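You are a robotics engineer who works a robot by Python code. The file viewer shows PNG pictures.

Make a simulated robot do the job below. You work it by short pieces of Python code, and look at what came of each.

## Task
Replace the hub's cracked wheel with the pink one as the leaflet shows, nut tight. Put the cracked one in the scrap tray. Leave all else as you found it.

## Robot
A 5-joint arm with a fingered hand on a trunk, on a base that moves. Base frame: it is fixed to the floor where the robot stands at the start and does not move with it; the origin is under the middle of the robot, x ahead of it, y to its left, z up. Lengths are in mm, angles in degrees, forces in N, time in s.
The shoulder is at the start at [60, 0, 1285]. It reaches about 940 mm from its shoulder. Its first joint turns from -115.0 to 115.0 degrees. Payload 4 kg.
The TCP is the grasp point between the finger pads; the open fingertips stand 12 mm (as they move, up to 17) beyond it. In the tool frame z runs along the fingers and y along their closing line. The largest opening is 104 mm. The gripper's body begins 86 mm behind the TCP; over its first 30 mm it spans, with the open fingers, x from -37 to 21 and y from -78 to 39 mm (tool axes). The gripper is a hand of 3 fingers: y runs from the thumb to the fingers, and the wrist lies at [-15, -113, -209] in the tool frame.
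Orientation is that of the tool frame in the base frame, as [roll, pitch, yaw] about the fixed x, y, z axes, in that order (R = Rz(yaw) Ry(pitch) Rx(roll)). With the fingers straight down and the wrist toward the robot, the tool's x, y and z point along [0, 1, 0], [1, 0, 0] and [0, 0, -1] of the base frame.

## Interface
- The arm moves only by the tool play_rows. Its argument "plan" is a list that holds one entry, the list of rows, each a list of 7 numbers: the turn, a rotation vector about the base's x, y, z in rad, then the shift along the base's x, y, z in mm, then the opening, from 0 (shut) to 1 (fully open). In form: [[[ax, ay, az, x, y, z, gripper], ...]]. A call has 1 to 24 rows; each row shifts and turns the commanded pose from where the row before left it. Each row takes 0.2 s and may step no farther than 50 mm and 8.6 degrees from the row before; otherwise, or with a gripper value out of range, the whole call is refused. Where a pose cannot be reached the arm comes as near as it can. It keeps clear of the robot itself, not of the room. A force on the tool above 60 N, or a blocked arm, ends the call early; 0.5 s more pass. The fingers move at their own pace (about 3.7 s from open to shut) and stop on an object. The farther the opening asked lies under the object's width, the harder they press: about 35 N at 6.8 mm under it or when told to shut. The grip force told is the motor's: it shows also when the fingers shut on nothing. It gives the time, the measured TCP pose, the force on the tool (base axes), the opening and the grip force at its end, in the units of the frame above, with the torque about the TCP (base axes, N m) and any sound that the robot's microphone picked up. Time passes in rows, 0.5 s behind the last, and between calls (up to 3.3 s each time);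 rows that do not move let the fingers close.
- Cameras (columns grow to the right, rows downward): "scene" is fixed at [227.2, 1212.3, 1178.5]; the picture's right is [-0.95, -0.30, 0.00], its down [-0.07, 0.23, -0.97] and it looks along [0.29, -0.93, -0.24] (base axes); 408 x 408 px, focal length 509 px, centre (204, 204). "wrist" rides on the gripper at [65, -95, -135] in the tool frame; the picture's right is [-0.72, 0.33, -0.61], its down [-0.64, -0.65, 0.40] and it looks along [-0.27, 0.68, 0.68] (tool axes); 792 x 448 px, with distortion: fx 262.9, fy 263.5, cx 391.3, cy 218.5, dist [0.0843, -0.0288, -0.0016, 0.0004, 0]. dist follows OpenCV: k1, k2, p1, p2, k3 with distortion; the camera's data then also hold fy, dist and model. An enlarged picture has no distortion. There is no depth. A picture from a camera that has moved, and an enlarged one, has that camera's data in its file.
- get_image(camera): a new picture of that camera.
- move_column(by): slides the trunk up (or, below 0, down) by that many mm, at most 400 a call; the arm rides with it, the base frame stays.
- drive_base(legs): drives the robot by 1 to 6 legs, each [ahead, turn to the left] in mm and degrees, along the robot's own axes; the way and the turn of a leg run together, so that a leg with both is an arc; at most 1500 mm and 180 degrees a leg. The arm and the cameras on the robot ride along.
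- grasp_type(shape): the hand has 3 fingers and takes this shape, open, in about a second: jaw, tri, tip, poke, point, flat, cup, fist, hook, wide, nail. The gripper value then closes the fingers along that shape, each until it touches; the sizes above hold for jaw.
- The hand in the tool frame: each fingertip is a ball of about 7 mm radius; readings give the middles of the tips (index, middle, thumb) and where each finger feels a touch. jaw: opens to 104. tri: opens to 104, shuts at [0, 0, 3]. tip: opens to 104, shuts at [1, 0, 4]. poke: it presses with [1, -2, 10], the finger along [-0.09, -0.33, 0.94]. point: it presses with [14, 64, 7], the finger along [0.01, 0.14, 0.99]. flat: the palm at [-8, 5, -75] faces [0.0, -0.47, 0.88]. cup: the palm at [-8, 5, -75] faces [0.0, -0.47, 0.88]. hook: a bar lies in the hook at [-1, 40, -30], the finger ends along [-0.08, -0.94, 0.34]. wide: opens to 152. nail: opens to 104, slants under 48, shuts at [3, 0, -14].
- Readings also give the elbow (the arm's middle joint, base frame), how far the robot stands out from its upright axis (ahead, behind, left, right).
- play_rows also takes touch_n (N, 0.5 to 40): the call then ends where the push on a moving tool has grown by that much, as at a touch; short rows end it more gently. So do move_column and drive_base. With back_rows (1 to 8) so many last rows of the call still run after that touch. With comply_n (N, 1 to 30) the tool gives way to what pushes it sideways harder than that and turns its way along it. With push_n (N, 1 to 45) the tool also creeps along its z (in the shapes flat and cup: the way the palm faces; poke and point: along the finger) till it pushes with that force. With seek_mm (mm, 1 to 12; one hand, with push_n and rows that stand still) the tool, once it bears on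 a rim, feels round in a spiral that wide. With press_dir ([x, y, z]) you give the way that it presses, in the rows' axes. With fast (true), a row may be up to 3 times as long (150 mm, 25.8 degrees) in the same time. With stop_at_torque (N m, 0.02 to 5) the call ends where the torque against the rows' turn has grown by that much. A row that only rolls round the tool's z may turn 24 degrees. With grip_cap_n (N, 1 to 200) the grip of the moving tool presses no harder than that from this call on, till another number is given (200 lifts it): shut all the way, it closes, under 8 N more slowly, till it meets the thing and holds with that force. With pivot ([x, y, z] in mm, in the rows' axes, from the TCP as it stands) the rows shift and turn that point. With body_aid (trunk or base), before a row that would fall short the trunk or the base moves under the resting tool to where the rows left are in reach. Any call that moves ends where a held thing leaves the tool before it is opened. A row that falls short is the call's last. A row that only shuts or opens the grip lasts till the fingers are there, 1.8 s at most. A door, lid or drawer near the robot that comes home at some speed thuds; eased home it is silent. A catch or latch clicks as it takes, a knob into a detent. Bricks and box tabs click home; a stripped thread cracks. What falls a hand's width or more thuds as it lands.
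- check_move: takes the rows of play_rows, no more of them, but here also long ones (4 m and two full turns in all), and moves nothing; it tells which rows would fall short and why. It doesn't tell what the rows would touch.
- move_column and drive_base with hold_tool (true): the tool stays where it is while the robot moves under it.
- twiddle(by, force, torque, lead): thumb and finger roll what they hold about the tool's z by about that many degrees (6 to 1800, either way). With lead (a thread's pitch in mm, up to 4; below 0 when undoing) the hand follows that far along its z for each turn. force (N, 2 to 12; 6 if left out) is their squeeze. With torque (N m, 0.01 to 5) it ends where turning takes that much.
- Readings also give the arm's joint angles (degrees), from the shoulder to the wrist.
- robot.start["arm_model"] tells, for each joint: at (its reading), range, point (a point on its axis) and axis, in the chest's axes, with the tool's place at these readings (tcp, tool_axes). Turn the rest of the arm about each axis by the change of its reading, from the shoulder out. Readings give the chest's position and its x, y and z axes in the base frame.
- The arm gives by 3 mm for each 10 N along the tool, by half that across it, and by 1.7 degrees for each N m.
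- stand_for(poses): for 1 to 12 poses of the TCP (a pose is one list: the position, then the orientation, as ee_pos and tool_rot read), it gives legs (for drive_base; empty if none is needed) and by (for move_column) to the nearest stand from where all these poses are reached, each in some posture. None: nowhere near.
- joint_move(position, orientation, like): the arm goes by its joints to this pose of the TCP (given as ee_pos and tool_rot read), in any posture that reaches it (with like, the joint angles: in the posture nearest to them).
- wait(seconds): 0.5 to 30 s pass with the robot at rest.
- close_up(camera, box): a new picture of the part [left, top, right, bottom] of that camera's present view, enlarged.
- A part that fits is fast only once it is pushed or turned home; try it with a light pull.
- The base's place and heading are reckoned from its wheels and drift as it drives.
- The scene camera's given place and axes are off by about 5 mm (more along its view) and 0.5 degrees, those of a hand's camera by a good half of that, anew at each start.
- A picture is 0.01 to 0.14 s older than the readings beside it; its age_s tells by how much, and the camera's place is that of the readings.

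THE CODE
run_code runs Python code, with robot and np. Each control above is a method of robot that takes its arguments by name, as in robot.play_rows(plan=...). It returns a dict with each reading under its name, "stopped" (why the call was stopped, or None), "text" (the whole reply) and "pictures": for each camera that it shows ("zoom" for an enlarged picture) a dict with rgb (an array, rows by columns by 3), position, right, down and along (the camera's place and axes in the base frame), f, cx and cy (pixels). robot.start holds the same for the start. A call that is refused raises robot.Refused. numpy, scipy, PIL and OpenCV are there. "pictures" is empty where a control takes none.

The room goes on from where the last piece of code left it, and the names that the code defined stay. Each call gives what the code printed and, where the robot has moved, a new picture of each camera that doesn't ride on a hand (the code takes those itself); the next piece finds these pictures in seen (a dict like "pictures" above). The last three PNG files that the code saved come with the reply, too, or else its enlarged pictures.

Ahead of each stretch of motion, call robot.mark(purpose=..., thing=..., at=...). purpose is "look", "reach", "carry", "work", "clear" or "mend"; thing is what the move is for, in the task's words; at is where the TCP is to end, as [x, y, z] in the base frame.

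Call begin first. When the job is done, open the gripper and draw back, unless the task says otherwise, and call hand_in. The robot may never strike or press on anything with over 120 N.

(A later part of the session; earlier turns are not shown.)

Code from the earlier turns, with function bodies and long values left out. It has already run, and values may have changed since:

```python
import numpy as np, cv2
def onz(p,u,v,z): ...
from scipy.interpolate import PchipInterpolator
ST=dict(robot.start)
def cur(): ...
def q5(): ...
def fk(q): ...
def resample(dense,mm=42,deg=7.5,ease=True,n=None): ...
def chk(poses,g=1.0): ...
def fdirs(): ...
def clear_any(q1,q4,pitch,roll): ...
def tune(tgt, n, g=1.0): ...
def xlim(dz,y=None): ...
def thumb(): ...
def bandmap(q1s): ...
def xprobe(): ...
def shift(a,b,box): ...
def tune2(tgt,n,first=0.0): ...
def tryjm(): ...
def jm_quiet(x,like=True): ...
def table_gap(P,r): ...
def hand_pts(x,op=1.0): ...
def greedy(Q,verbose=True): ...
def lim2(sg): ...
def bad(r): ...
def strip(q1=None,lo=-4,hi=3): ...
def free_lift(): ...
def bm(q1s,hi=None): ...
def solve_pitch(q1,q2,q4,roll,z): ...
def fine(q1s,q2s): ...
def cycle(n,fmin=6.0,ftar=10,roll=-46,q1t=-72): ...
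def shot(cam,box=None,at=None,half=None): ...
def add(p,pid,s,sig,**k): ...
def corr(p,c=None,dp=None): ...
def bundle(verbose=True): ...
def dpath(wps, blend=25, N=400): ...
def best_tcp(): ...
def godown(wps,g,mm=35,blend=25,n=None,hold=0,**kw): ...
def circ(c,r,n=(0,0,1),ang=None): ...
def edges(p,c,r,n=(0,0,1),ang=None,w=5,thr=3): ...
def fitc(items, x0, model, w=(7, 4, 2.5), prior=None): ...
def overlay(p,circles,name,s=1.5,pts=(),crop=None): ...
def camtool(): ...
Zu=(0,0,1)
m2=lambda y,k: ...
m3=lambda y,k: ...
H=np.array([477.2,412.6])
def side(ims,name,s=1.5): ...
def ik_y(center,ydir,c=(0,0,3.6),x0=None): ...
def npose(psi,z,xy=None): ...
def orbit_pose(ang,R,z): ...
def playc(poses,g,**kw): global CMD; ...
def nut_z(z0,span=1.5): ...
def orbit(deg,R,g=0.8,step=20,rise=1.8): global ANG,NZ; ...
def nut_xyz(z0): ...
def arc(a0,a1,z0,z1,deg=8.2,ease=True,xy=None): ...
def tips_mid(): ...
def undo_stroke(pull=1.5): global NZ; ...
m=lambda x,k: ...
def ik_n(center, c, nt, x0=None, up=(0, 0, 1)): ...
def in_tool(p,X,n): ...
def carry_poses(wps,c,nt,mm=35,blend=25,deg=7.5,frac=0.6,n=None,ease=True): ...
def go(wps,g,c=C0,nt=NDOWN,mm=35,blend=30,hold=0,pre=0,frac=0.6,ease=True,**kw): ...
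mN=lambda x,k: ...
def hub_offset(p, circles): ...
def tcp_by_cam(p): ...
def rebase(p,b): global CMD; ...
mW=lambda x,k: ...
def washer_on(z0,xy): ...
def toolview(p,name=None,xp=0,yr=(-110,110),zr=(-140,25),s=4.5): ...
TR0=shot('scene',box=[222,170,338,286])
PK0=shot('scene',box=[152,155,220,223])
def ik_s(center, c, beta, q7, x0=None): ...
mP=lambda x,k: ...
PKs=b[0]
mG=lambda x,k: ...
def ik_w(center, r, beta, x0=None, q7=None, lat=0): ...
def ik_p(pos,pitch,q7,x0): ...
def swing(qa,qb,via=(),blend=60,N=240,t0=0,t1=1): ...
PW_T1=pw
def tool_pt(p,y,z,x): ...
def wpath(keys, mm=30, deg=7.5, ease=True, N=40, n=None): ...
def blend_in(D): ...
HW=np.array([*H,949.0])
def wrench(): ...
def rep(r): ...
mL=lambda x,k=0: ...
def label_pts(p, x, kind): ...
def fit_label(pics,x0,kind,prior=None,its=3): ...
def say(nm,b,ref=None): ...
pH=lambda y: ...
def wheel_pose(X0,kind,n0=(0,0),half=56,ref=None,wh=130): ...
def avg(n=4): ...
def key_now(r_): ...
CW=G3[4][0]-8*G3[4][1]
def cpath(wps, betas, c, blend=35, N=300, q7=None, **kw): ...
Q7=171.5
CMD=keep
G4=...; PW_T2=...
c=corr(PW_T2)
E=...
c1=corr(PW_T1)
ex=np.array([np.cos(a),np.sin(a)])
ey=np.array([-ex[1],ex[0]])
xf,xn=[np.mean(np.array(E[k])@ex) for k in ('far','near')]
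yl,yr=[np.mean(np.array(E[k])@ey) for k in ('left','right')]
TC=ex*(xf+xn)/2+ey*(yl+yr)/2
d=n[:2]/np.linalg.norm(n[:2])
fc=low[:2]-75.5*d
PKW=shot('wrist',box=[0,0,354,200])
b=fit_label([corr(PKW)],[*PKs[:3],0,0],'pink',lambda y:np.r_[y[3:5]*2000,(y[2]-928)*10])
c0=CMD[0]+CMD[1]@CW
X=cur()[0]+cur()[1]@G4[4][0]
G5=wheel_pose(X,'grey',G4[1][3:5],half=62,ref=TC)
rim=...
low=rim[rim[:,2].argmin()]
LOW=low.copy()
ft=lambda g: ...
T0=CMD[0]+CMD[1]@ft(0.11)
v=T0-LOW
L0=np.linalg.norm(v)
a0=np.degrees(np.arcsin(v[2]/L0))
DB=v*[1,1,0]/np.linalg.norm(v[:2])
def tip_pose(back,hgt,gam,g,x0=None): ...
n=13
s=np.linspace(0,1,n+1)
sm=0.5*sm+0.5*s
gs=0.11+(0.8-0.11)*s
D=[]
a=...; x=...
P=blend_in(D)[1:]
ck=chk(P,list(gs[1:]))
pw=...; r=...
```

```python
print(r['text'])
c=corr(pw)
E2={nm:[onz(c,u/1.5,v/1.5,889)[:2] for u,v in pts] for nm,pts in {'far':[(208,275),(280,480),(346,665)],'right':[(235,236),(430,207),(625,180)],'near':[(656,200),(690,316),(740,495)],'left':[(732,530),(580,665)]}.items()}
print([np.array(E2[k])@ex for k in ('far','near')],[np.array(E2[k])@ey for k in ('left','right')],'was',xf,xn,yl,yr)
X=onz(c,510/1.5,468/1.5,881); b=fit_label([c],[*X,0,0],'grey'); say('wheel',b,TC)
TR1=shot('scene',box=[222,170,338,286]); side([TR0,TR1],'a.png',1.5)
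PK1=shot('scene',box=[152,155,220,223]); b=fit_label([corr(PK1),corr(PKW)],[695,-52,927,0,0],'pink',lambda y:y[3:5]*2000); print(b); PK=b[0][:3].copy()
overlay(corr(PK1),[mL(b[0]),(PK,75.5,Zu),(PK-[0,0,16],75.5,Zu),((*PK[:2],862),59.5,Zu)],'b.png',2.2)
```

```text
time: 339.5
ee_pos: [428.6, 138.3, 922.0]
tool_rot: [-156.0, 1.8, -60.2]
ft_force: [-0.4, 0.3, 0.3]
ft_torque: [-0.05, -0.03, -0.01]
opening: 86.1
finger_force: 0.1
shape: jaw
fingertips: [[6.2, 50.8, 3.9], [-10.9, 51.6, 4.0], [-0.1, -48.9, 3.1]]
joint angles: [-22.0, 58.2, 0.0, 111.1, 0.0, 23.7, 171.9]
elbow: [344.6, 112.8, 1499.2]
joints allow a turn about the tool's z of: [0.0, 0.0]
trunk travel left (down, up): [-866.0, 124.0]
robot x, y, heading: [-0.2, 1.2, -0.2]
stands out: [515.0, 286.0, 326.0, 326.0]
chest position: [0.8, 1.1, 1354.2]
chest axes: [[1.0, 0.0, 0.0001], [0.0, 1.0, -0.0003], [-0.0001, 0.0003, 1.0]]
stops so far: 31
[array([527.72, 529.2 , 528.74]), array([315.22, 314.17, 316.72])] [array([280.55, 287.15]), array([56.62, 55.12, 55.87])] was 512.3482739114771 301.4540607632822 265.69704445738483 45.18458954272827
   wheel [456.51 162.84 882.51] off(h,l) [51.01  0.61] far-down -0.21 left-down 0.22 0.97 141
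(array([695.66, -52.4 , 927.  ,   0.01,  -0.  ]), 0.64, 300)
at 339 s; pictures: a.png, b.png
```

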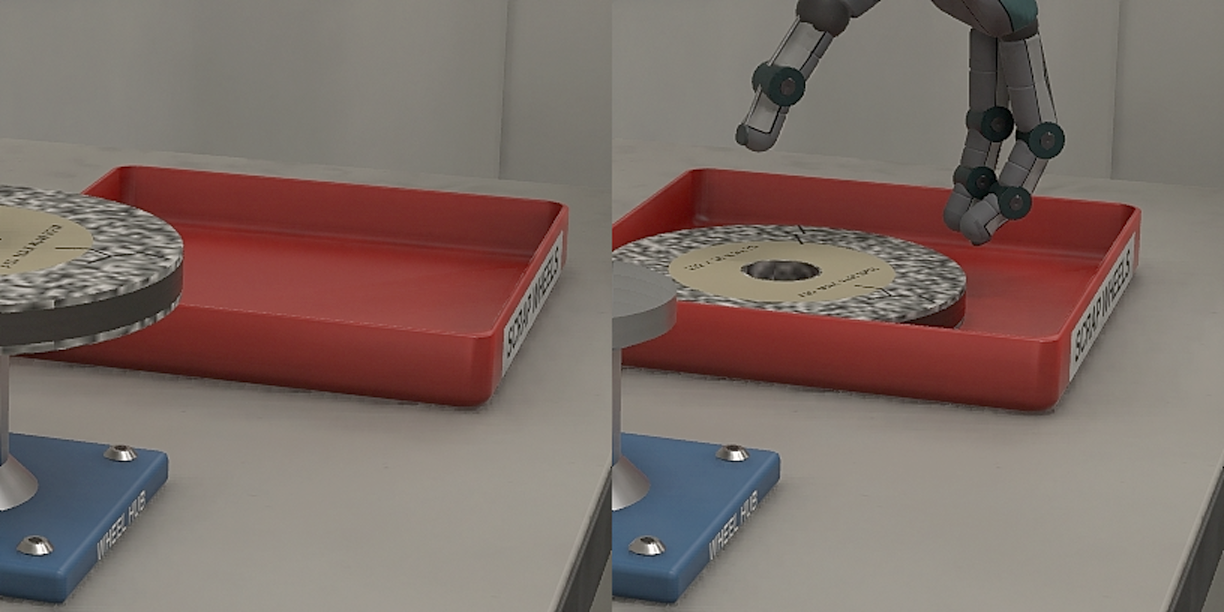

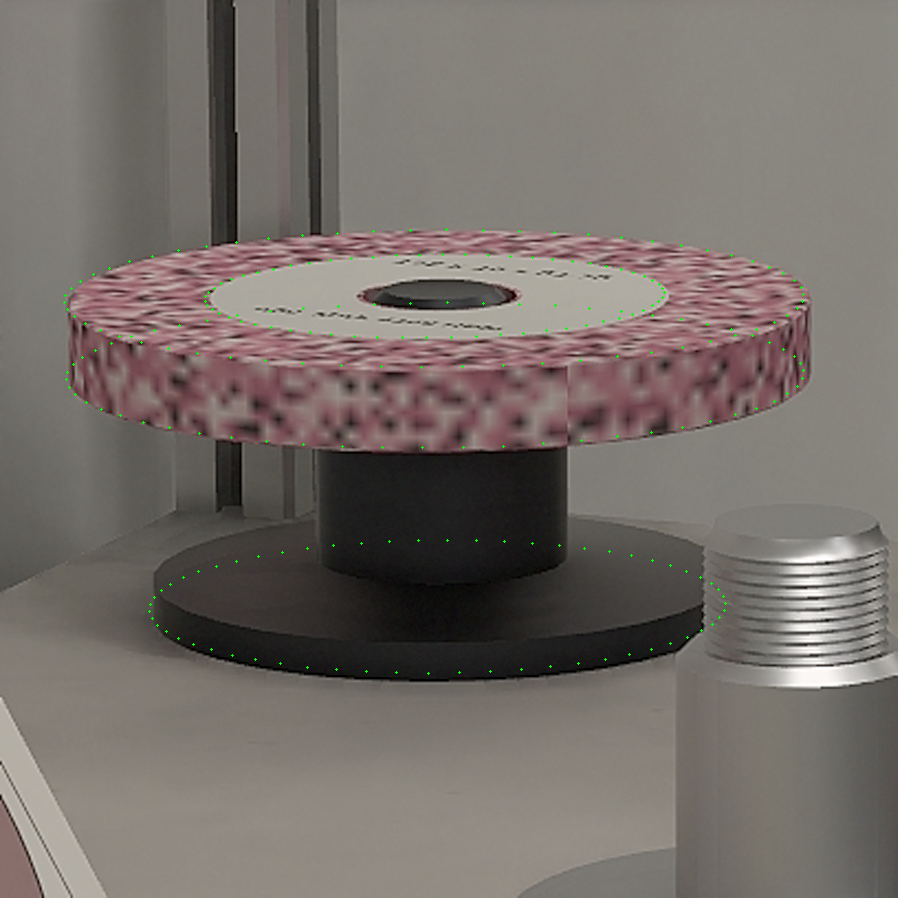

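```python
HB1=shot('scene',at=(*H,960),half=40); mF=lambda x,k:((x[0],H[1],x[1]),x[2],Zu)
print('lower flange',fitc([(corr(HB1),0,None)],[H[0],941,37.5],mF))
def hand_pts(g):
    e=104*g/2+7; f=(e-26)
    return [((6,e,4),7),((-11,e+1,4),7),((0,-e,3),8),((-20,39.4+.9*f,-5.6),8),((-21,50.5+.7*f,-31.6),8),((-5,50.5+.7*f,-31.6),8),((18,38.5+.7*f,-32),8),((-18,32,-80),10),((14,26,-77),10),((0,-30,-115),35),((-15,-113,-209),50),((65,-95,-135),25)]
def low_clear(pose,g):
    p,R=pose; o=[]
    for c_,r_ in hand_pts(g):
        X=p+R@np.array(c_,float); lx,ly=X[:2]@ex,X[:2]@ey
        over=(315-r_<lx<529+r_) and (55-r_<ly<280+r_)
        o.append(X[2]-r_-(889 if over else 870 if np.linalg.norm(X[:2]-PK[:2])<60+r_*.5 else 862))
    return round(min(o),1)
PW=PK-[0,0,8]; LAT=-20; Q7=171.0
qb=ik_w(PW+[0,0,1.5],104,-4,lat=LAT); pb=fk(qb)[0]; print(qb,pb)
P=cpath([[440,122,985],[570,-22,985],pb],[-55,-14,-4],np.zeros(3),blend=45,mm=30,deg=7)
n=len(P); gs=list(np.maximum(0.26,0.8-0.052*np.arange(1,n+1))); gs[-1]=0.26
print(n,[low_clear(p_,g_) for p_,g_ in zip(P,[0.8]+gs[:-1])]); ck=chk(P,gs); print(ck)
```

```text
lower flange (array([476.94, 940.53,  37.92]), 0.9021739130434783, 92)
[  3.18  75.61 112.44 -57.37 171.  ] [587.52 -37.61 920.86]
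q range [-22.  46. 111. -57. 171.] [  3.  76. 128.  24. 171.]
13 [14.3, 38.6, 54.5, 56.4, 53.9, 52.0, 50.6, 50.0, 73.3, 60.2, 35.8, 15.0, 4.4]
every row is in reach
fingertips at the last pose, as now bent (base frame): [[588.0, -50.0, 871.0], [587.0, -34.0, 867.0], [593.0, -33.0, 968.0]]
at 339 s; pictures: scene, 7586_zoom.png
```

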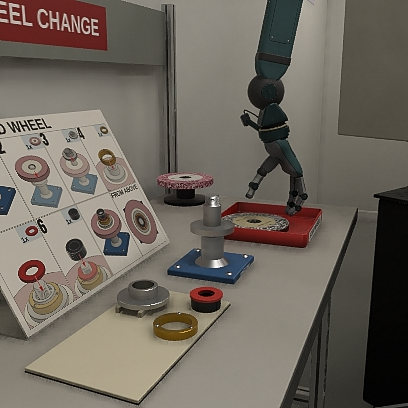

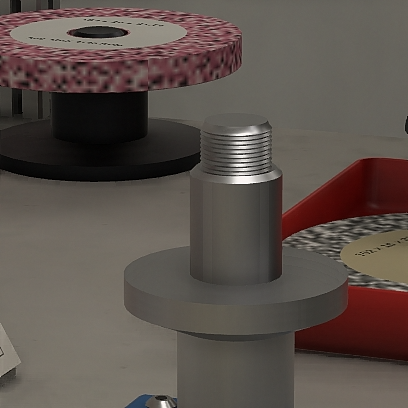

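```python
qb=ik_w(PW+[0,0,15],110,-6,lat=LAT); pb=fk(qb)[0]
P=cpath([[440,122,980],[555,-16,980],pb],[-55,-16,-6],np.zeros(3),blend=45,mm=27,deg=6.5)
n=len(P); gs=list(np.maximum(0.25,0.8-0.053*np.arange(1,n+1))); gs[-1]=0.25
print(n,[low_clear(p_,g_) for p_,g_ in zip(P,[0.8]+gs[:-1])])
robot.mark(purpose='reach',thing='pink wheel',at=fk(ik_w(PW,45.5,6,lat=LAT))[0].round().tolist())
r=playc(P,gs); rep(r)
pw=shot('wrist',at=PK,half=110); b=fit_label([corr(pw)],[*PK,0,0],'pink'); say('pink',b,PK); b=fit_label([corr(pw)],b[0],'pink',lambda y:y[3:5]*2000); say('pink',b,PK); print(tcp_by_cam(pw),CMD[0])
overlay(corr(pw),[mL(b[0]),(b[0][:3],75.5,Zu),(b[0][:3]-[0,0,16],75.5,Zu),(b[0][:3]-[0,0,66],59.5,Zu)],'b.png',1.5)
ps=shot('scene',at=(640,-45,905),half=50); side([ps],'a.png',2.5)
```

```text
q range [-22.  47. 111. -55. 171.] [  3.  72. 128.  24. 171.]
13 [13.0, 35.0, 49.2, 52.0, 50.0, 48.2, 47.0, 46.4, 71.3, 62.5, 45.2, 28.3, 19.6]
t 342.6 q [  3.   71.8 115.9 -54.9 171.3] tcp [579.7, -37.8, 934.0] beta -6.1 | F(h,l,z) [-1.   0.6  0.1] mean None M [0. 0. 0.] | open 24.1 grip 0.1 None
   tips [[5.0, 19.9, 4.0], [-11.1, 20.2, 3.4], [-0.1, -20.4, 3.4]] touch None []
   pink [694.64 -50.13 928.3 ] off(h,l) [-0.92  2.32] far-down -0.09 left-down -0.04 0.95 167
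   pink [694.37 -50.18 928.44] off(h,l) [-1.19  2.28] far-down -0.01 left-down -0.00 0.94 169
[581.05 -34.65 935.41] [581.54 -37.78 934.48]
at 343 s; pictures: scene, b.png, a.png
```

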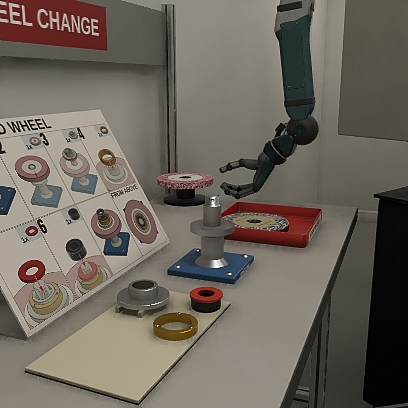

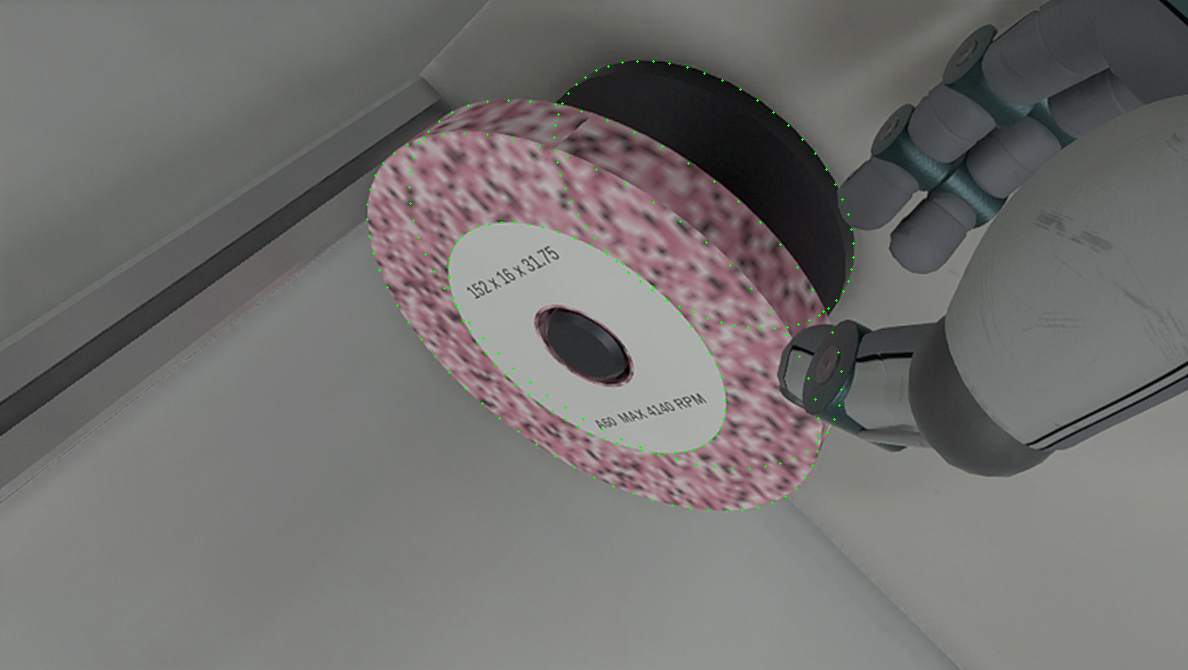

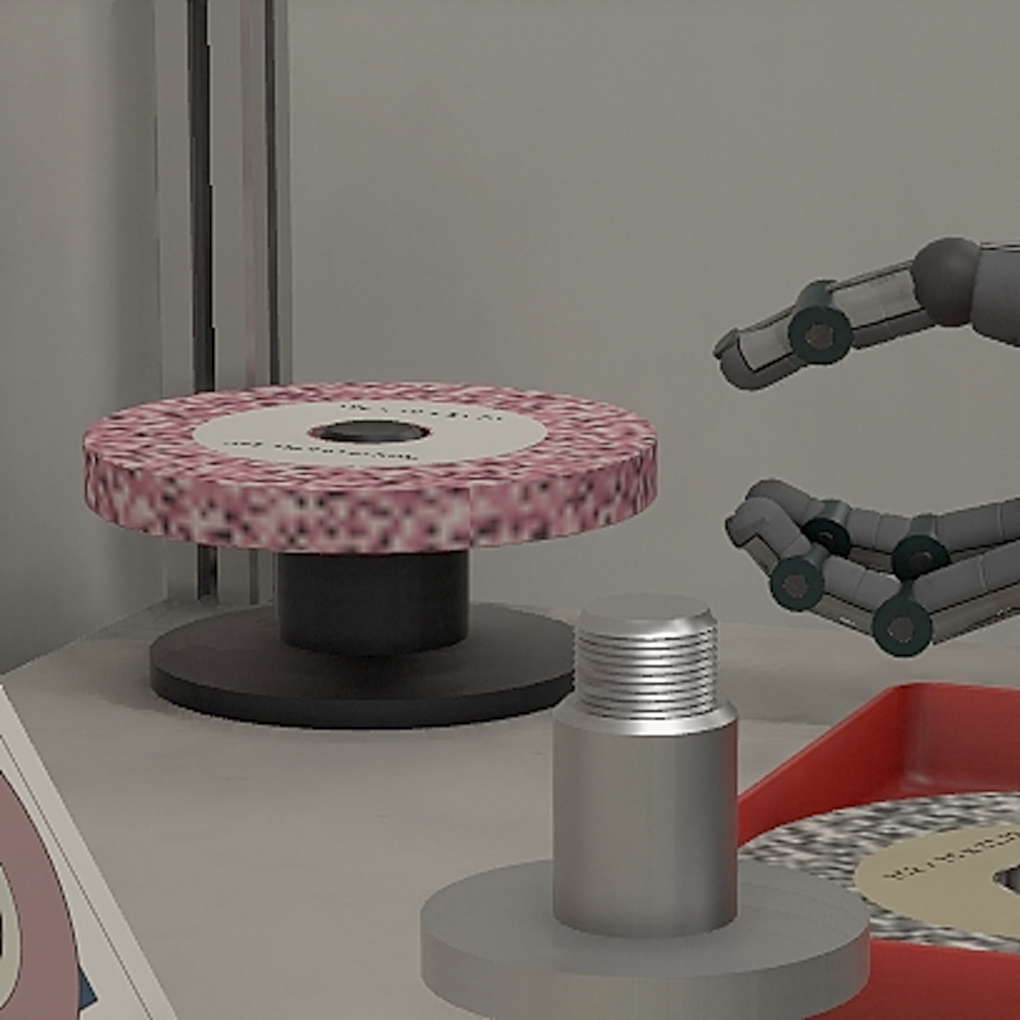

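```python
PKc=b[0][:3]-tcp_by_cam(pw)+CMD[0]; PW=PKc-[0,0,8]; print(PW); STAND0=shot('scene',box=[152,155,220,223])
def wpath(keys,mm=30,deg=7.5,ease=True,N=40,n=None):
    # keys: (centre xyz, r, beta[, q7])
    K=np.array([np.r_[k[0],k[1],k[2],k[3] if len(k)>3 else Q7] for k in keys],float); f=PchipInterpolator(np.arange(len(K)),K); x=q5(); D=[]
    for t in np.linspace(0,len(K)-1,N*len(K)):
        k=f(t); x=ik_w(k[:3],k[3],k[4],x,q7=k[5],lat=LAT); D.append(fk(x))
    return resample(blend_in(D),mm=mm,deg=deg,ease=ease,n=n)
P=wpath([(PW+[0,0,15],110,-6),(PW+[0,0,1.6],93,-3)],mm=9,ease=False); print([low_clear(p_,.25) for p_ in P])
r=playc(P,0.25); rep(r)
pw=shot('wrist',at=PK,half=115); b=fit_label([corr(pw)],[*PK,0,0],'pink',lambda y:y[3:5]*2000); PKc2=b[0][:3]-tcp_by_cam(pw)+CMD[0]; print(PKc2,b[1:])
if np.linalg.norm(PKc2-PKc)<2.2 and not bad(r):
    PW=(PKc+PKc2)/2-[0,0,8]
    P=wpath([(PW+[0,0,1.6],93,-3),(PW+[0,0,1.4],70,0),(PW+[0,0,1.2],46.3,3)],mm=5,ease=False); print([low_clear(p_,.25) for p_ in P])
    r=playc(P,0.25,touch_n=2.5); rep(r)
    pw=shot('wrist',at=PK,half=130); b=fit_label([corr(pw)],[*PK,0,0],'pink',lambda y:y[3:5]*2000); print(b[0][:3]-tcp_by_cam(pw)+CMD[0],b[1:])
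overlay(corr(pw),[mL(b[0])],'b.png',1.3); ps=shot('scene',at=(665,-45,905),half=45); side([ps],'a.png',2.5)
```

```text
[694.87 -53.3  919.51]
[14.5, 9.6, 4.6]
t 343.7 q [  2.9  76.  111.  -57.4 171.2] tcp [596.2, -36.8, 920.9] beta -2.9 | F(h,l,z) [ 0.7  0.3 -0.3] mean None M [ 0.    0.   -0.03] | open 25.2 grip 0.1 None
   tips [[5.0, 19.9, 4.0], [-11.1, 20.2, 3.4], [-0.1, -20.4, 3.4]] touch None []
[695.15 -52.77 927.27] (0.9526627218934911, 169)
[4.1, 3.7, 3.2, 2.8, 2.4, 1.9, 1.5, 1.1, 0.7, 0.3]
t 346.1 q [  2.6  80.  101.6 -58.  171.2] tcp [643.4, -35.3, 921.3] beta 3.0 | F(h,l,z) [-0.4 -0.2 -0.2] mean None M [ 0.01 -0.02  0.02] | open 25.2 grip 0.0 None
   tips [[5.0, 19.9, 4.0], [-11.1, 20.2, 3.4], [-0.1, -20.4, 3.4]] touch None []
[695.99 -52.42 926.13] (0.8561151079136691, 139)
at 346 s; pictures: scene, b.png, a.png
```

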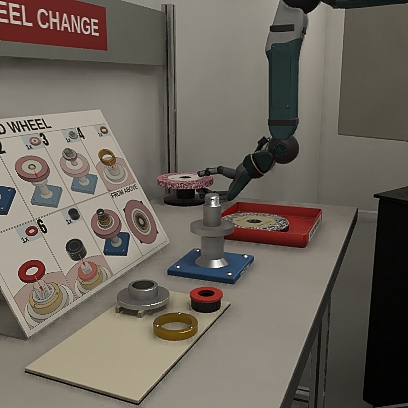

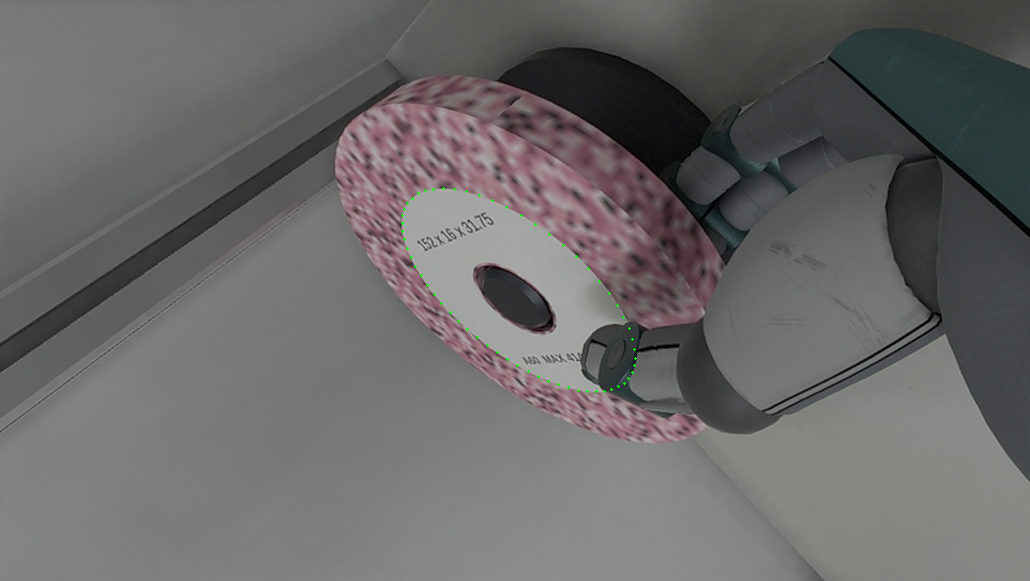

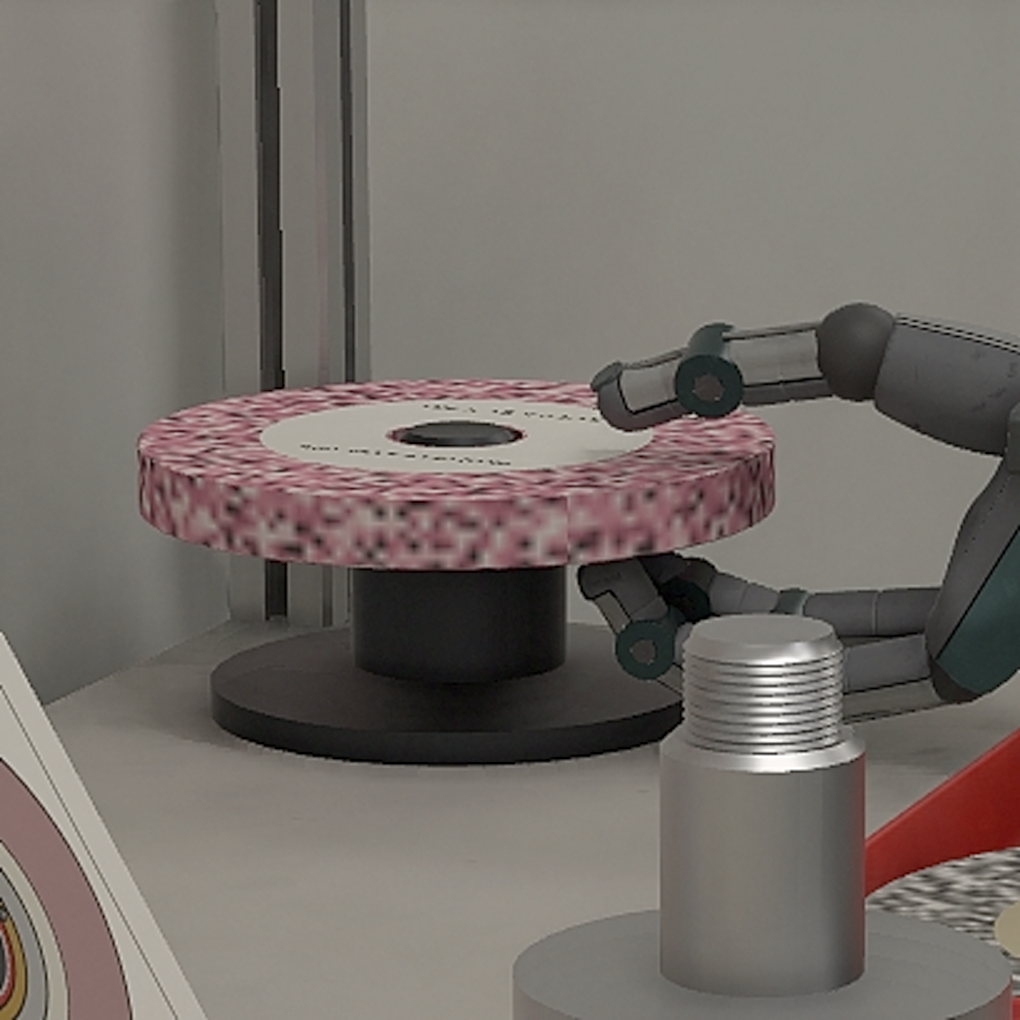

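```python
PW=PW+[0.5,0.3,-0.5]
k0=(PW+[-.5,-.3,1.7],46.3,3)
P=[CMD]+wpath([k0,(PW+[0,0,1.0],46.3,6)],n=2,ease=False); P+=[P[-1]]*3
print([low_clear(p_,g_) for p_,g_ in zip(P,[.21,.18,.16,.12,.12,.12])])
r=playc(P,[0.19,0.16,0.16,0,0,0]); rep(r)
K0=wheel_pose(PK+[0,0,1],'pink',half=45,ref=PK)
```

```text
[1.7, 1.6, 1.1, 2.6, 2.6, 2.6]
t 348.3 q [  2.5  81.8 100.6 -61.6 171.3] tcp [642.8, -34.0, 919.9] beta 5.8 | F(h,l,z) [-0.9  0.7  0. ] mean [-0.8 -0.9 -0.1] M [ 0.13  0.08 -0.03] | open 14.8 grip 35.0 None
   tips [[7.3, 14.9, 2.5], [-10.1, 13.8, 2.0], [1.6, -11.1, 2.0]] touch [[7.5, 11.2, 4.6], [-10.0, 9.5, 3.4], [0.4, -7.4, 0.8]] []
   wrist [695.34 -49.37 926.4 ] off(h,l) [-0.18  3.04] far-down 0.12 left-down -0.13 0.91 152
   scene [694.64 -49.97 927.33] off(h,l) [-0.91  2.47] far-down 0.21 left-down -0.11 0.92 143
     in tool [18.24  0.84 51.46] [ 0.13 -0.99  0.1 ] sag 5.9
at 348 s; pictures: scene, a.png, b.png
```

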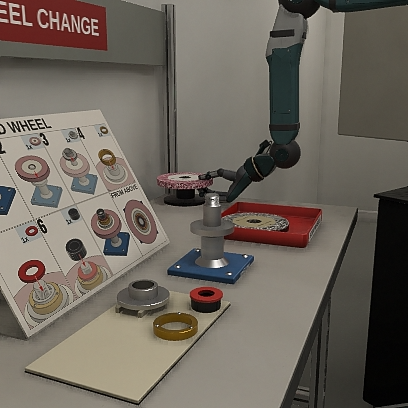

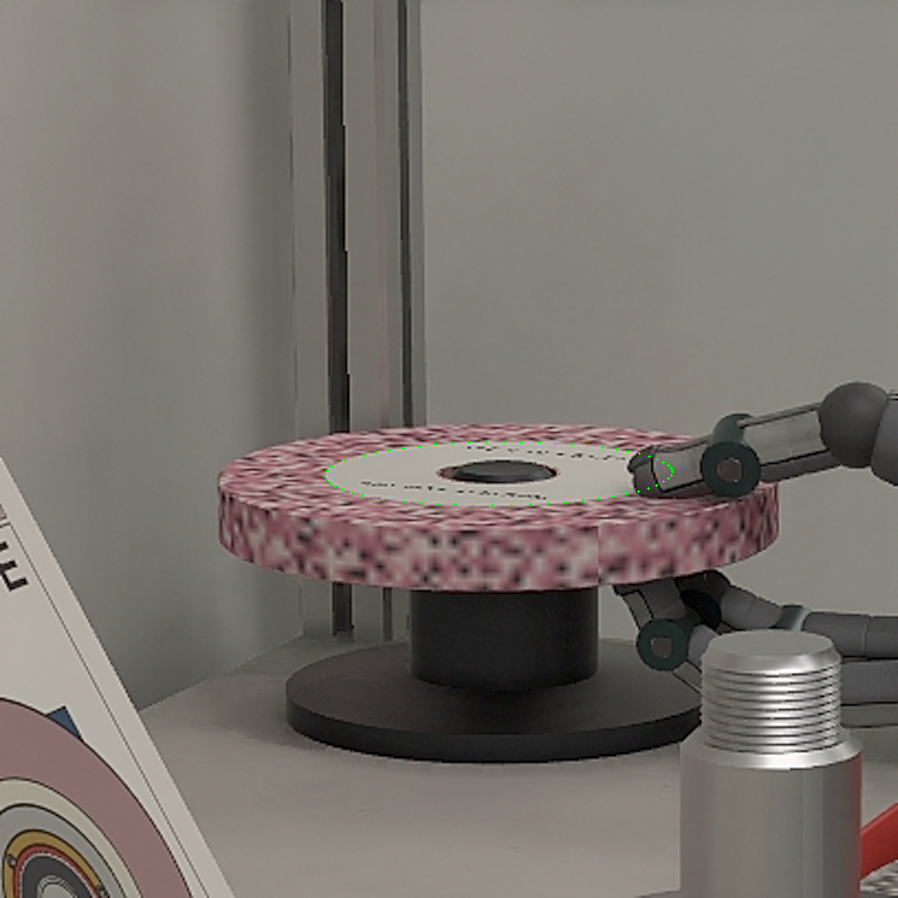

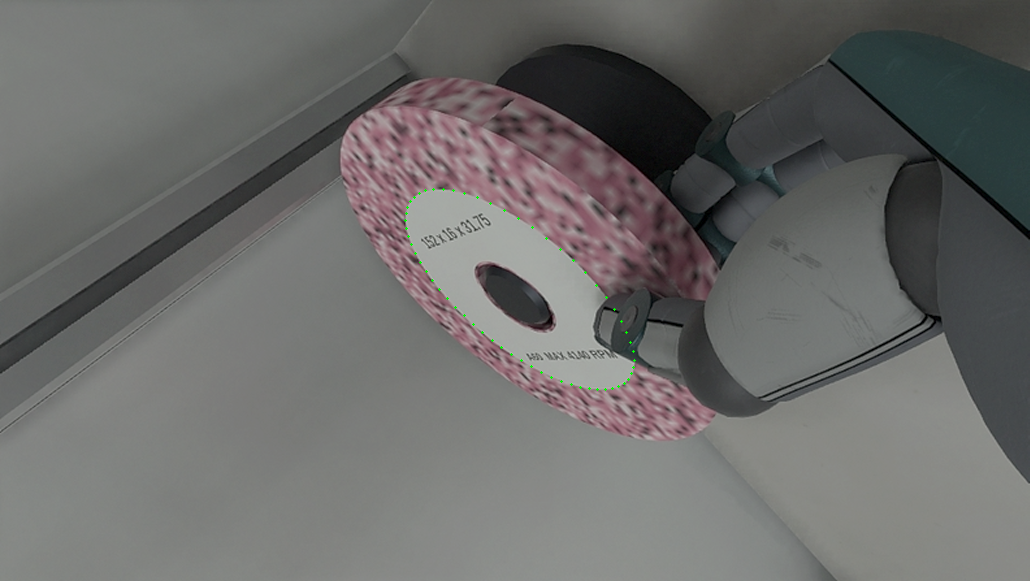

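```python
robot.mark(purpose='carry',thing='pink wheel',at=fk(ik_w(HW,46.3,10,lat=LAT))[0].round().tolist())
r=playc(wpath([(PW+[0,0,1.0],46.3,6),(PW+[0,0,5],46.3,9),(PW+[0,0,10],46.3,9.8)],mm=3,ease=False),0.0,touch_n=10); rep(r)
K1=wheel_pose(K0[0][:3]+[0,0,cur()[0][2]-919.9],'pink',half=45,ref=K0[1])
```

```text
t 349.4 q [  2.4  82.9 100.4 -65.8 171.4] tcp [644.1, -34.8, 926.6] beta 9.1 | F(h,l,z) [ 0.1 -0.2 -7. ] mean None M [0.13 0.32 0.04] | open 14.3 grip 35.7 None
   tips [[7.3, 14.9, 2.5], [-10.1, 13.8, 2.0], [1.6, -12.5, 1.6]] touch [[7.1, 11.0, 3.4], [-8.2, 9.2, 4.9], [1.6, -7.4, 1.8]] []
   wrist [696.3  -50.39 931.75] off(h,l) [ 0.91 -1.06] far-down 1.88 left-down 0.85 0.92 150
   scene [696.12 -50.99 932.31] off(h,l) [ 0.7  -1.65] far-down 2.05 left-down 0.91 0.9 144
     in tool [18.09  5.09 51.53] [ 0.12 -0.97  0.19] sag 11.0
at 349 s; pictures: scene, a.png, b.png
```

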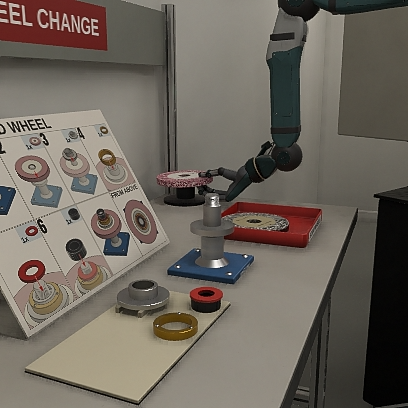

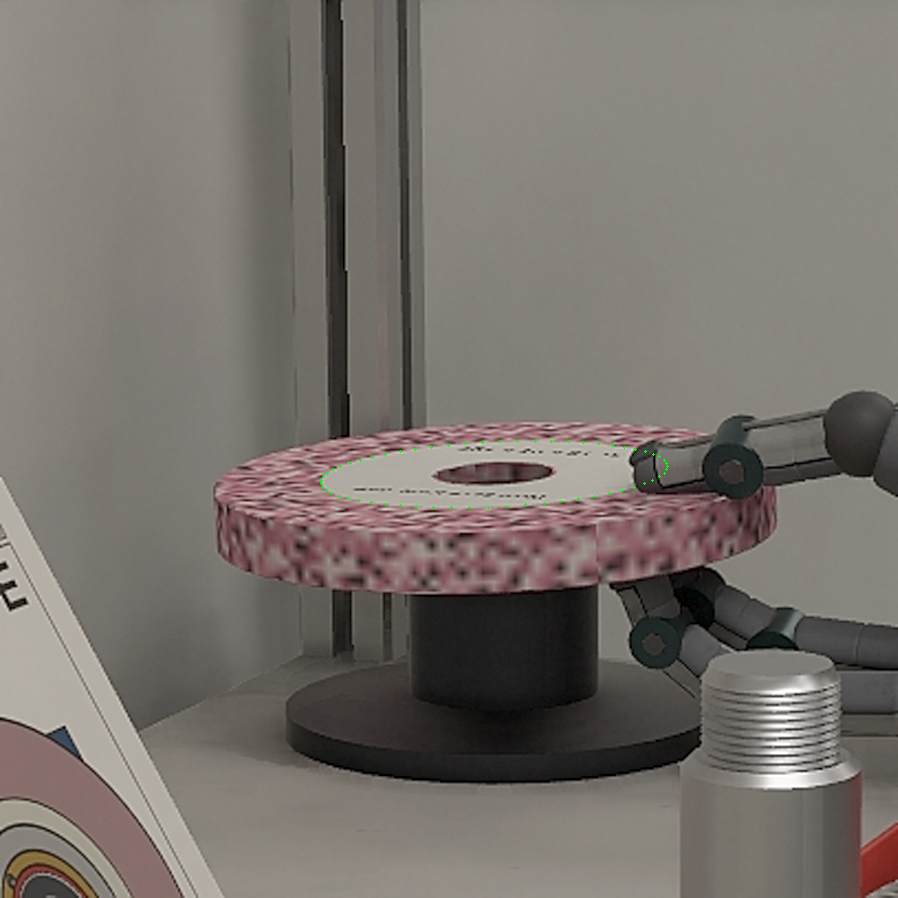

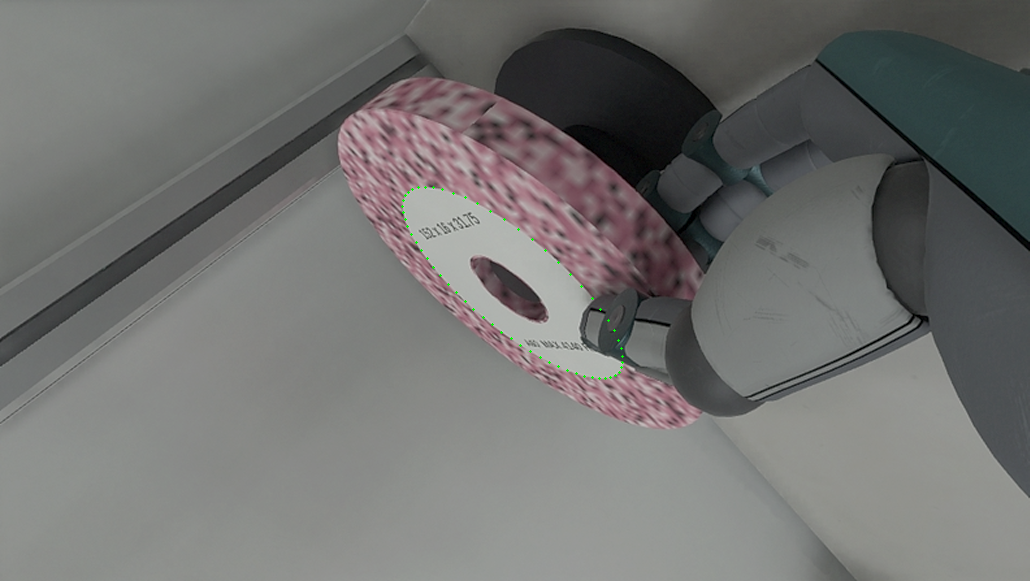

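```python
Q7=171.3
r=playc(wpath([(PW+[0,0,10],46.3,9.8),(PW+[-.6,.6,15],46.3,11.6),(PW+[-.8,.8,28],46.3,12)],mm=5,ease=False),0.0,touch_n=4); rep(r)
if not bad(r):
    CW=K1[4][0]-8*K1[4][1]; NW=K1[4][1]; c0=CMD[0]+CMD[1]@CW; print(c0)
    K2=wheel_pose(cur()[0]+cur()[1]@K1[4][0],'pink',half=45,ref=K0[1])
    if K2[0][2]>945 and np.abs(K2[1][3:5]).max()<0.12:
        P=cpath([c0+[-3,3,50],[600,120,1030],[495,372,1030],[*H,1020]],[12]*4,CW,blend=40,mm=32,deg=5); ck=chk(P,0); print(len(P),ck)
        if 'every row' in ck:
            r=playc(P,0.0); rep(r)
            K3=wheel_pose(cur()[0]+cur()[1]@K2[4][0],'pink',half=60); print(CMD[0])
```

```text
t 350.5 q [  2.4  81.7 102.2 -69.4 171.4] tcp [643.0, -35.6, 944.9] beta 12.1 | F(h,l,z) [-0.4 -0.2 -6.8] mean None M [0.15 0.32 0.03] | open 14.2 grip 34.9 None
   tips [[7.3, 14.9, 2.5], [-10.1, 13.8, 2.0], [1.6, -12.5, 1.6]] touch [[6.9, 11.1, 4.9], [-7.9, 9.0, 5.5], [0.8, -7.5, 1.2]] []
[696.01 -51.66 946.57]
   wrist [693.32 -50.07 953.56] off(h,l) [-2.05 -0.59] far-down -1.25 left-down 1.19 0.93 151
   scene [695.29 -50.67 954.3 ] off(h,l) [-0.12 -1.29] far-down -1.00 left-down 1.23 0.92 147
     in tool [17.84  4.31 50.92] [ 0.12 -0.97  0.19] sag 10.8
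q range [-47.  68. 103. -82. 171.] [  3.  81. 129. -69. 171.]
18 every row is in reach
fingertips at the last pose, as now bent (base frame): [[442.0, 384.0, 1008.0], [428.0, 394.0, 1008.0], [431.0, 384.0, 1034.0]]
t 355.0 q [-47.2  69.3 120.9 -75.8 171.4] tcp [431.7, 386.0, 1019.6] beta 12.2 | F(h,l,z) [-1.  -0.2 -6.1] mean None M [0.13 0.31 0.02] | open 13.9 grip 34.8 None
   tips [[7.3, 14.9, 2.5], [-9.3, 14.0, 2.0], [0.9, -11.2, 2.1]] touch [[7.3, 10.6, 4.1], [-9.5, 10.3, 4.2], [1.2, -7.4, 0.8]] []
   wrist [ 476.04  415.43 1027.34] off(h,l) [1.55 2.64] far-down -1.04 left-down 1.91 0.93 149
   scene [ 477.14  414.82 1028.25] off(h,l) [1.73 1.4 ] far-down -1.08 left-down 2.04 0.92 174
     in tool [17.93  5.04 51.26] [ 0.1  -0.98  0.19] sag 11.1
[ 431.18  383.56 1019.73]
at 355 s; pictures: scene, a.png, b.png
```

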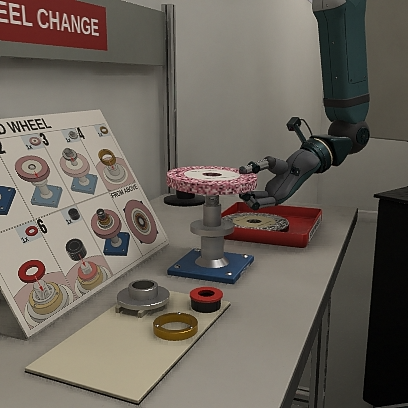

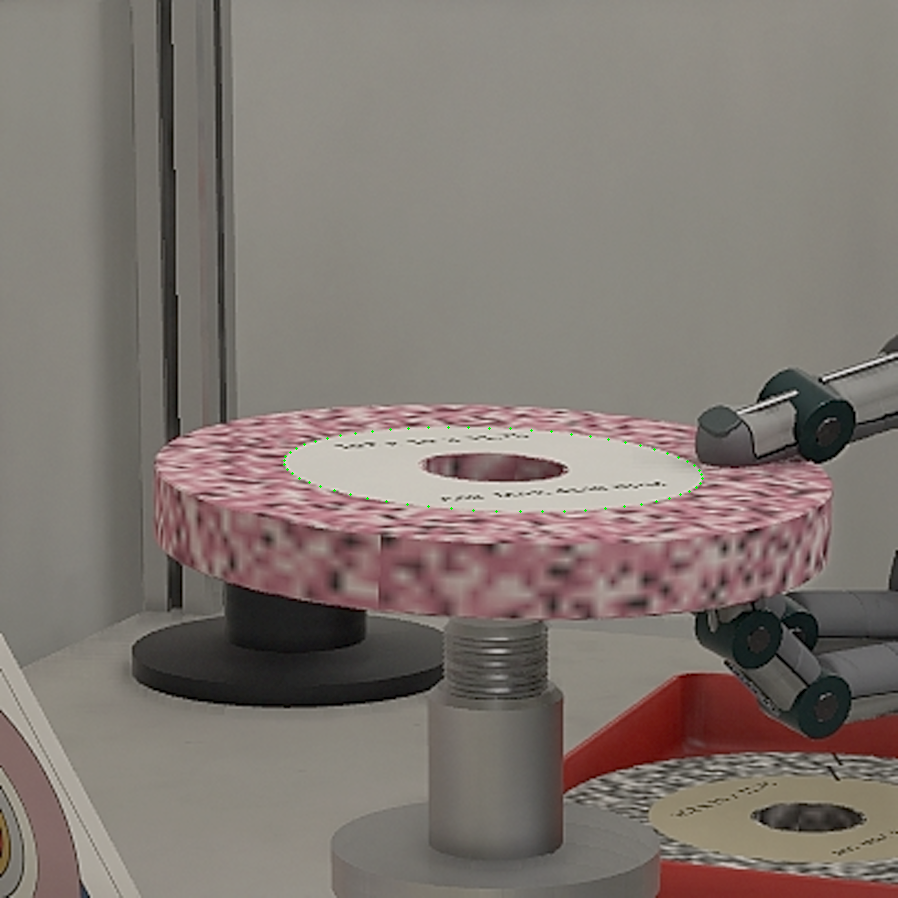

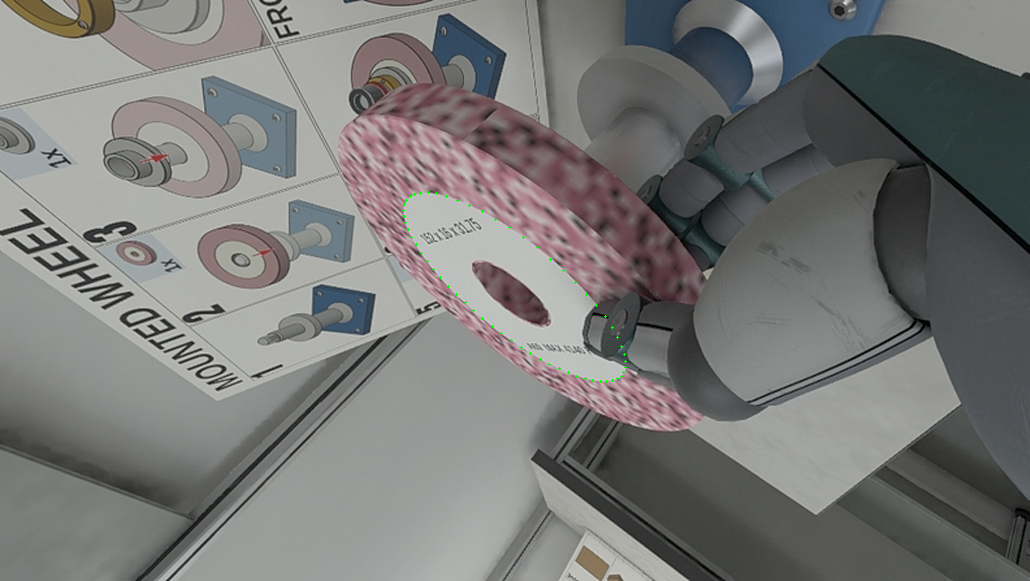

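```python
mFl=lambda x,k:((x[0],x[1],940.53+x[2]),37.92,Zu)
dz=K3[1][2]-K3[0][2]
b=fitc([(corr(K3[3]),0,None)],[H[0]-1,H[1],dz],mFl,w=(8,4,2.5),prior=lambda y:np.array([(y[2]-dz)*5])); print(b)
off=K3[1][:2]-b[0][:2]; print('top centre off',off)
off=np.array([K3[0][0]-477.05,off[1]])-8*K3[0][3:5]; print(off)
Q7=171.9; c0=CMD[0]+CMD[1]@CW; DZ=c0[2]-(K3[0][2]-8); XY=c0[:2]-off; print(c0,DZ,XY)
r=playc(cpath([[*XY,1006+DZ]],[11],CW,mm=8,ease=False),0.0); 
r=playc(cpath([[*XY,990+DZ]],[11],CW,mm=5,ease=False),0.0,touch_n=3); rep(r)
K4=wheel_pose(cur()[0]+cur()[1]@K3[4][0],'pink',half=45)
```

```text
(array([476.04, 412.48,  -0.88]), 0.863013698630137, 73)
top centre off [-0.01  2.95]
[0.4  2.89]
[ 477.2  412.6 1020. ] -0.24894380736714083 [476.8  409.71]
q range [-47.  69. 120. -76. 172.] [-47.  71. 121. -75. 172.]
q range [-47.  71. 118. -76. 172.] [-47.  73. 120. -75. 172.]
t 357.0 q [-47.   73.4 118.  -75.8 172.1] tcp [431.4, 382.9, 990.6] beta 11.2 | F(h,l,z) [-0.4  0.4 -6.1] mean None M [0.15 0.32 0.03] | open 13.8 grip 34.3 None
   tips [[7.3, 14.9, 2.5], [-9.6, 13.5, 3.1], [0.9, -11.2, 2.1]] touch [[6.9, 10.9, 4.2], [-9.0, 10.0, 5.6], [0.8, -6.9, 1.2]] []
   wrist [474.5  411.24 997.92] off(h,l) [-2.74  1.29] far-down 0.48 left-down 1.29 0.94 147
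   scene [476.71 410.63 998.87] off(h,l) [-1.85 -0.83] far-down 0.24 left-down 1.39 0.89 168
     in tool [17.18  5.07 50.27] [ 0.1  -0.97  0.2 ] sag 11.7
at 357 s; pictures: scene, a.png, b.png
```

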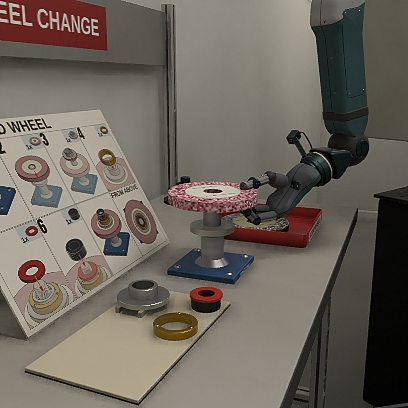

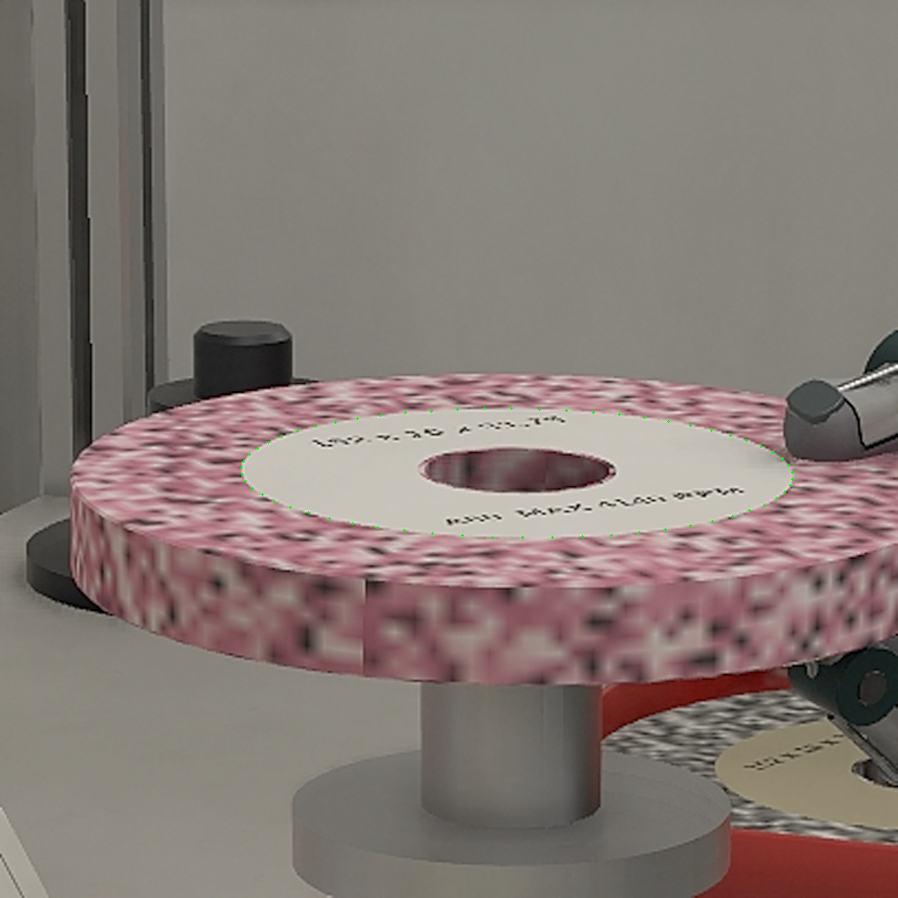

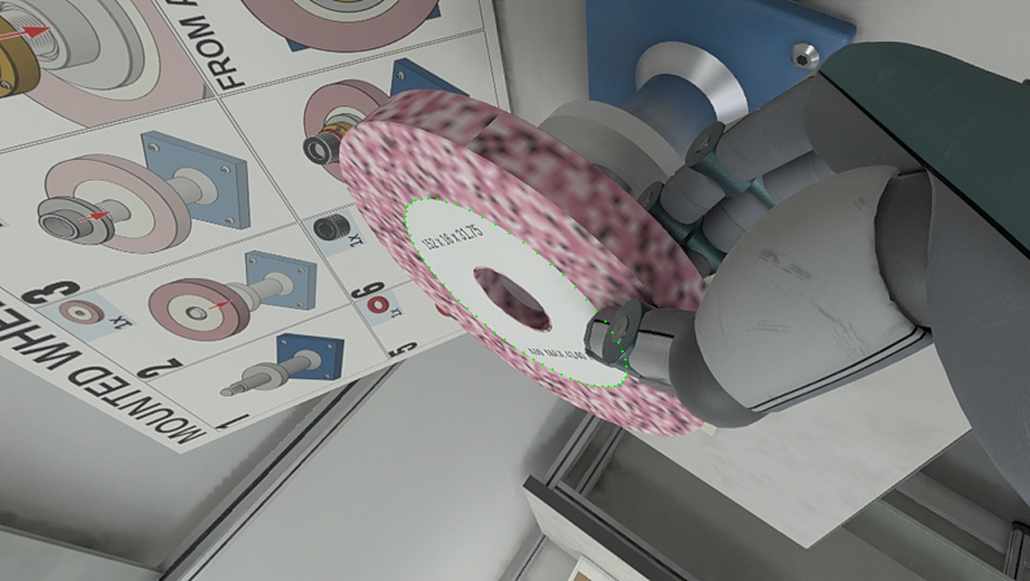

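```python
dz=K4[1][2]-K4[0][2]
b=fitc([(corr(K4[3]),0,None)],[H[0]-2,H[1],dz],mFl,w=(6,4,2.5),prior=lambda y:np.array([(y[2]-dz)*5])); print(b,K4[1][:2]-b[0][:2])
XY=XY+[0.6,0.7]
r=playc(cpath([[*XY,944]],[11.1],CW,mm=4.5,ease=False),0.0,touch_n=5.5); rep(r)
K5=wheel_pose(cur()[0]+cur()[1]@K4[4][0],'pink',half=56)
```

```text
(array([474.88, 412.54,  -1.02]), 0.6172839506172839, 81) [-0.38 -1.3 ]
q range [-47.  73. 111. -76. 172.] [-47.  81. 118. -76. 172.]
STOPPED: stopped in row 11: the force on the tool changed by as much as was asked; the commanded pose now lies on the row's line, as far along as the tool got
t 360.0 q [-47.1  80.7 111.2 -76.5 172.1] tcp [430.0, 383.7, 949.0] beta 11.3 | F(h,l,z) [-0.4  0.4 -3.4] mean None M [0.16 0.24 0.  ] | open 13.3 grip 35.0 stopped in row 11: the force on the tool changed by as much as was asked; the commanded pose now lies on the row's line, as far along as the tool got
   tips [[6.9, 14.1, 3.5], [-9.9, 13.7, 2.7], [1.3, -12.2, 2.4]] touch [[6.5, 10.6, 4.0], [-9.2, 8.2, 4.4], [1.1, -7.3, 1.1]] []
   wrist [474.49 412.91 958.39] off(h,l) [-1.42  2.33] far-down -1.06 left-down 0.94 0.87 124
   scene [476.98 412.31 958.04] off(h,l) [-0.37 -0.01] far-down -1.13 left-down 1.11 0.92 148
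     in tool [17.97  3.32 51.23] [ 0.11 -0.98  0.18] sag 10.2
at 360 s; pictures: scene, a.png, b.png
```

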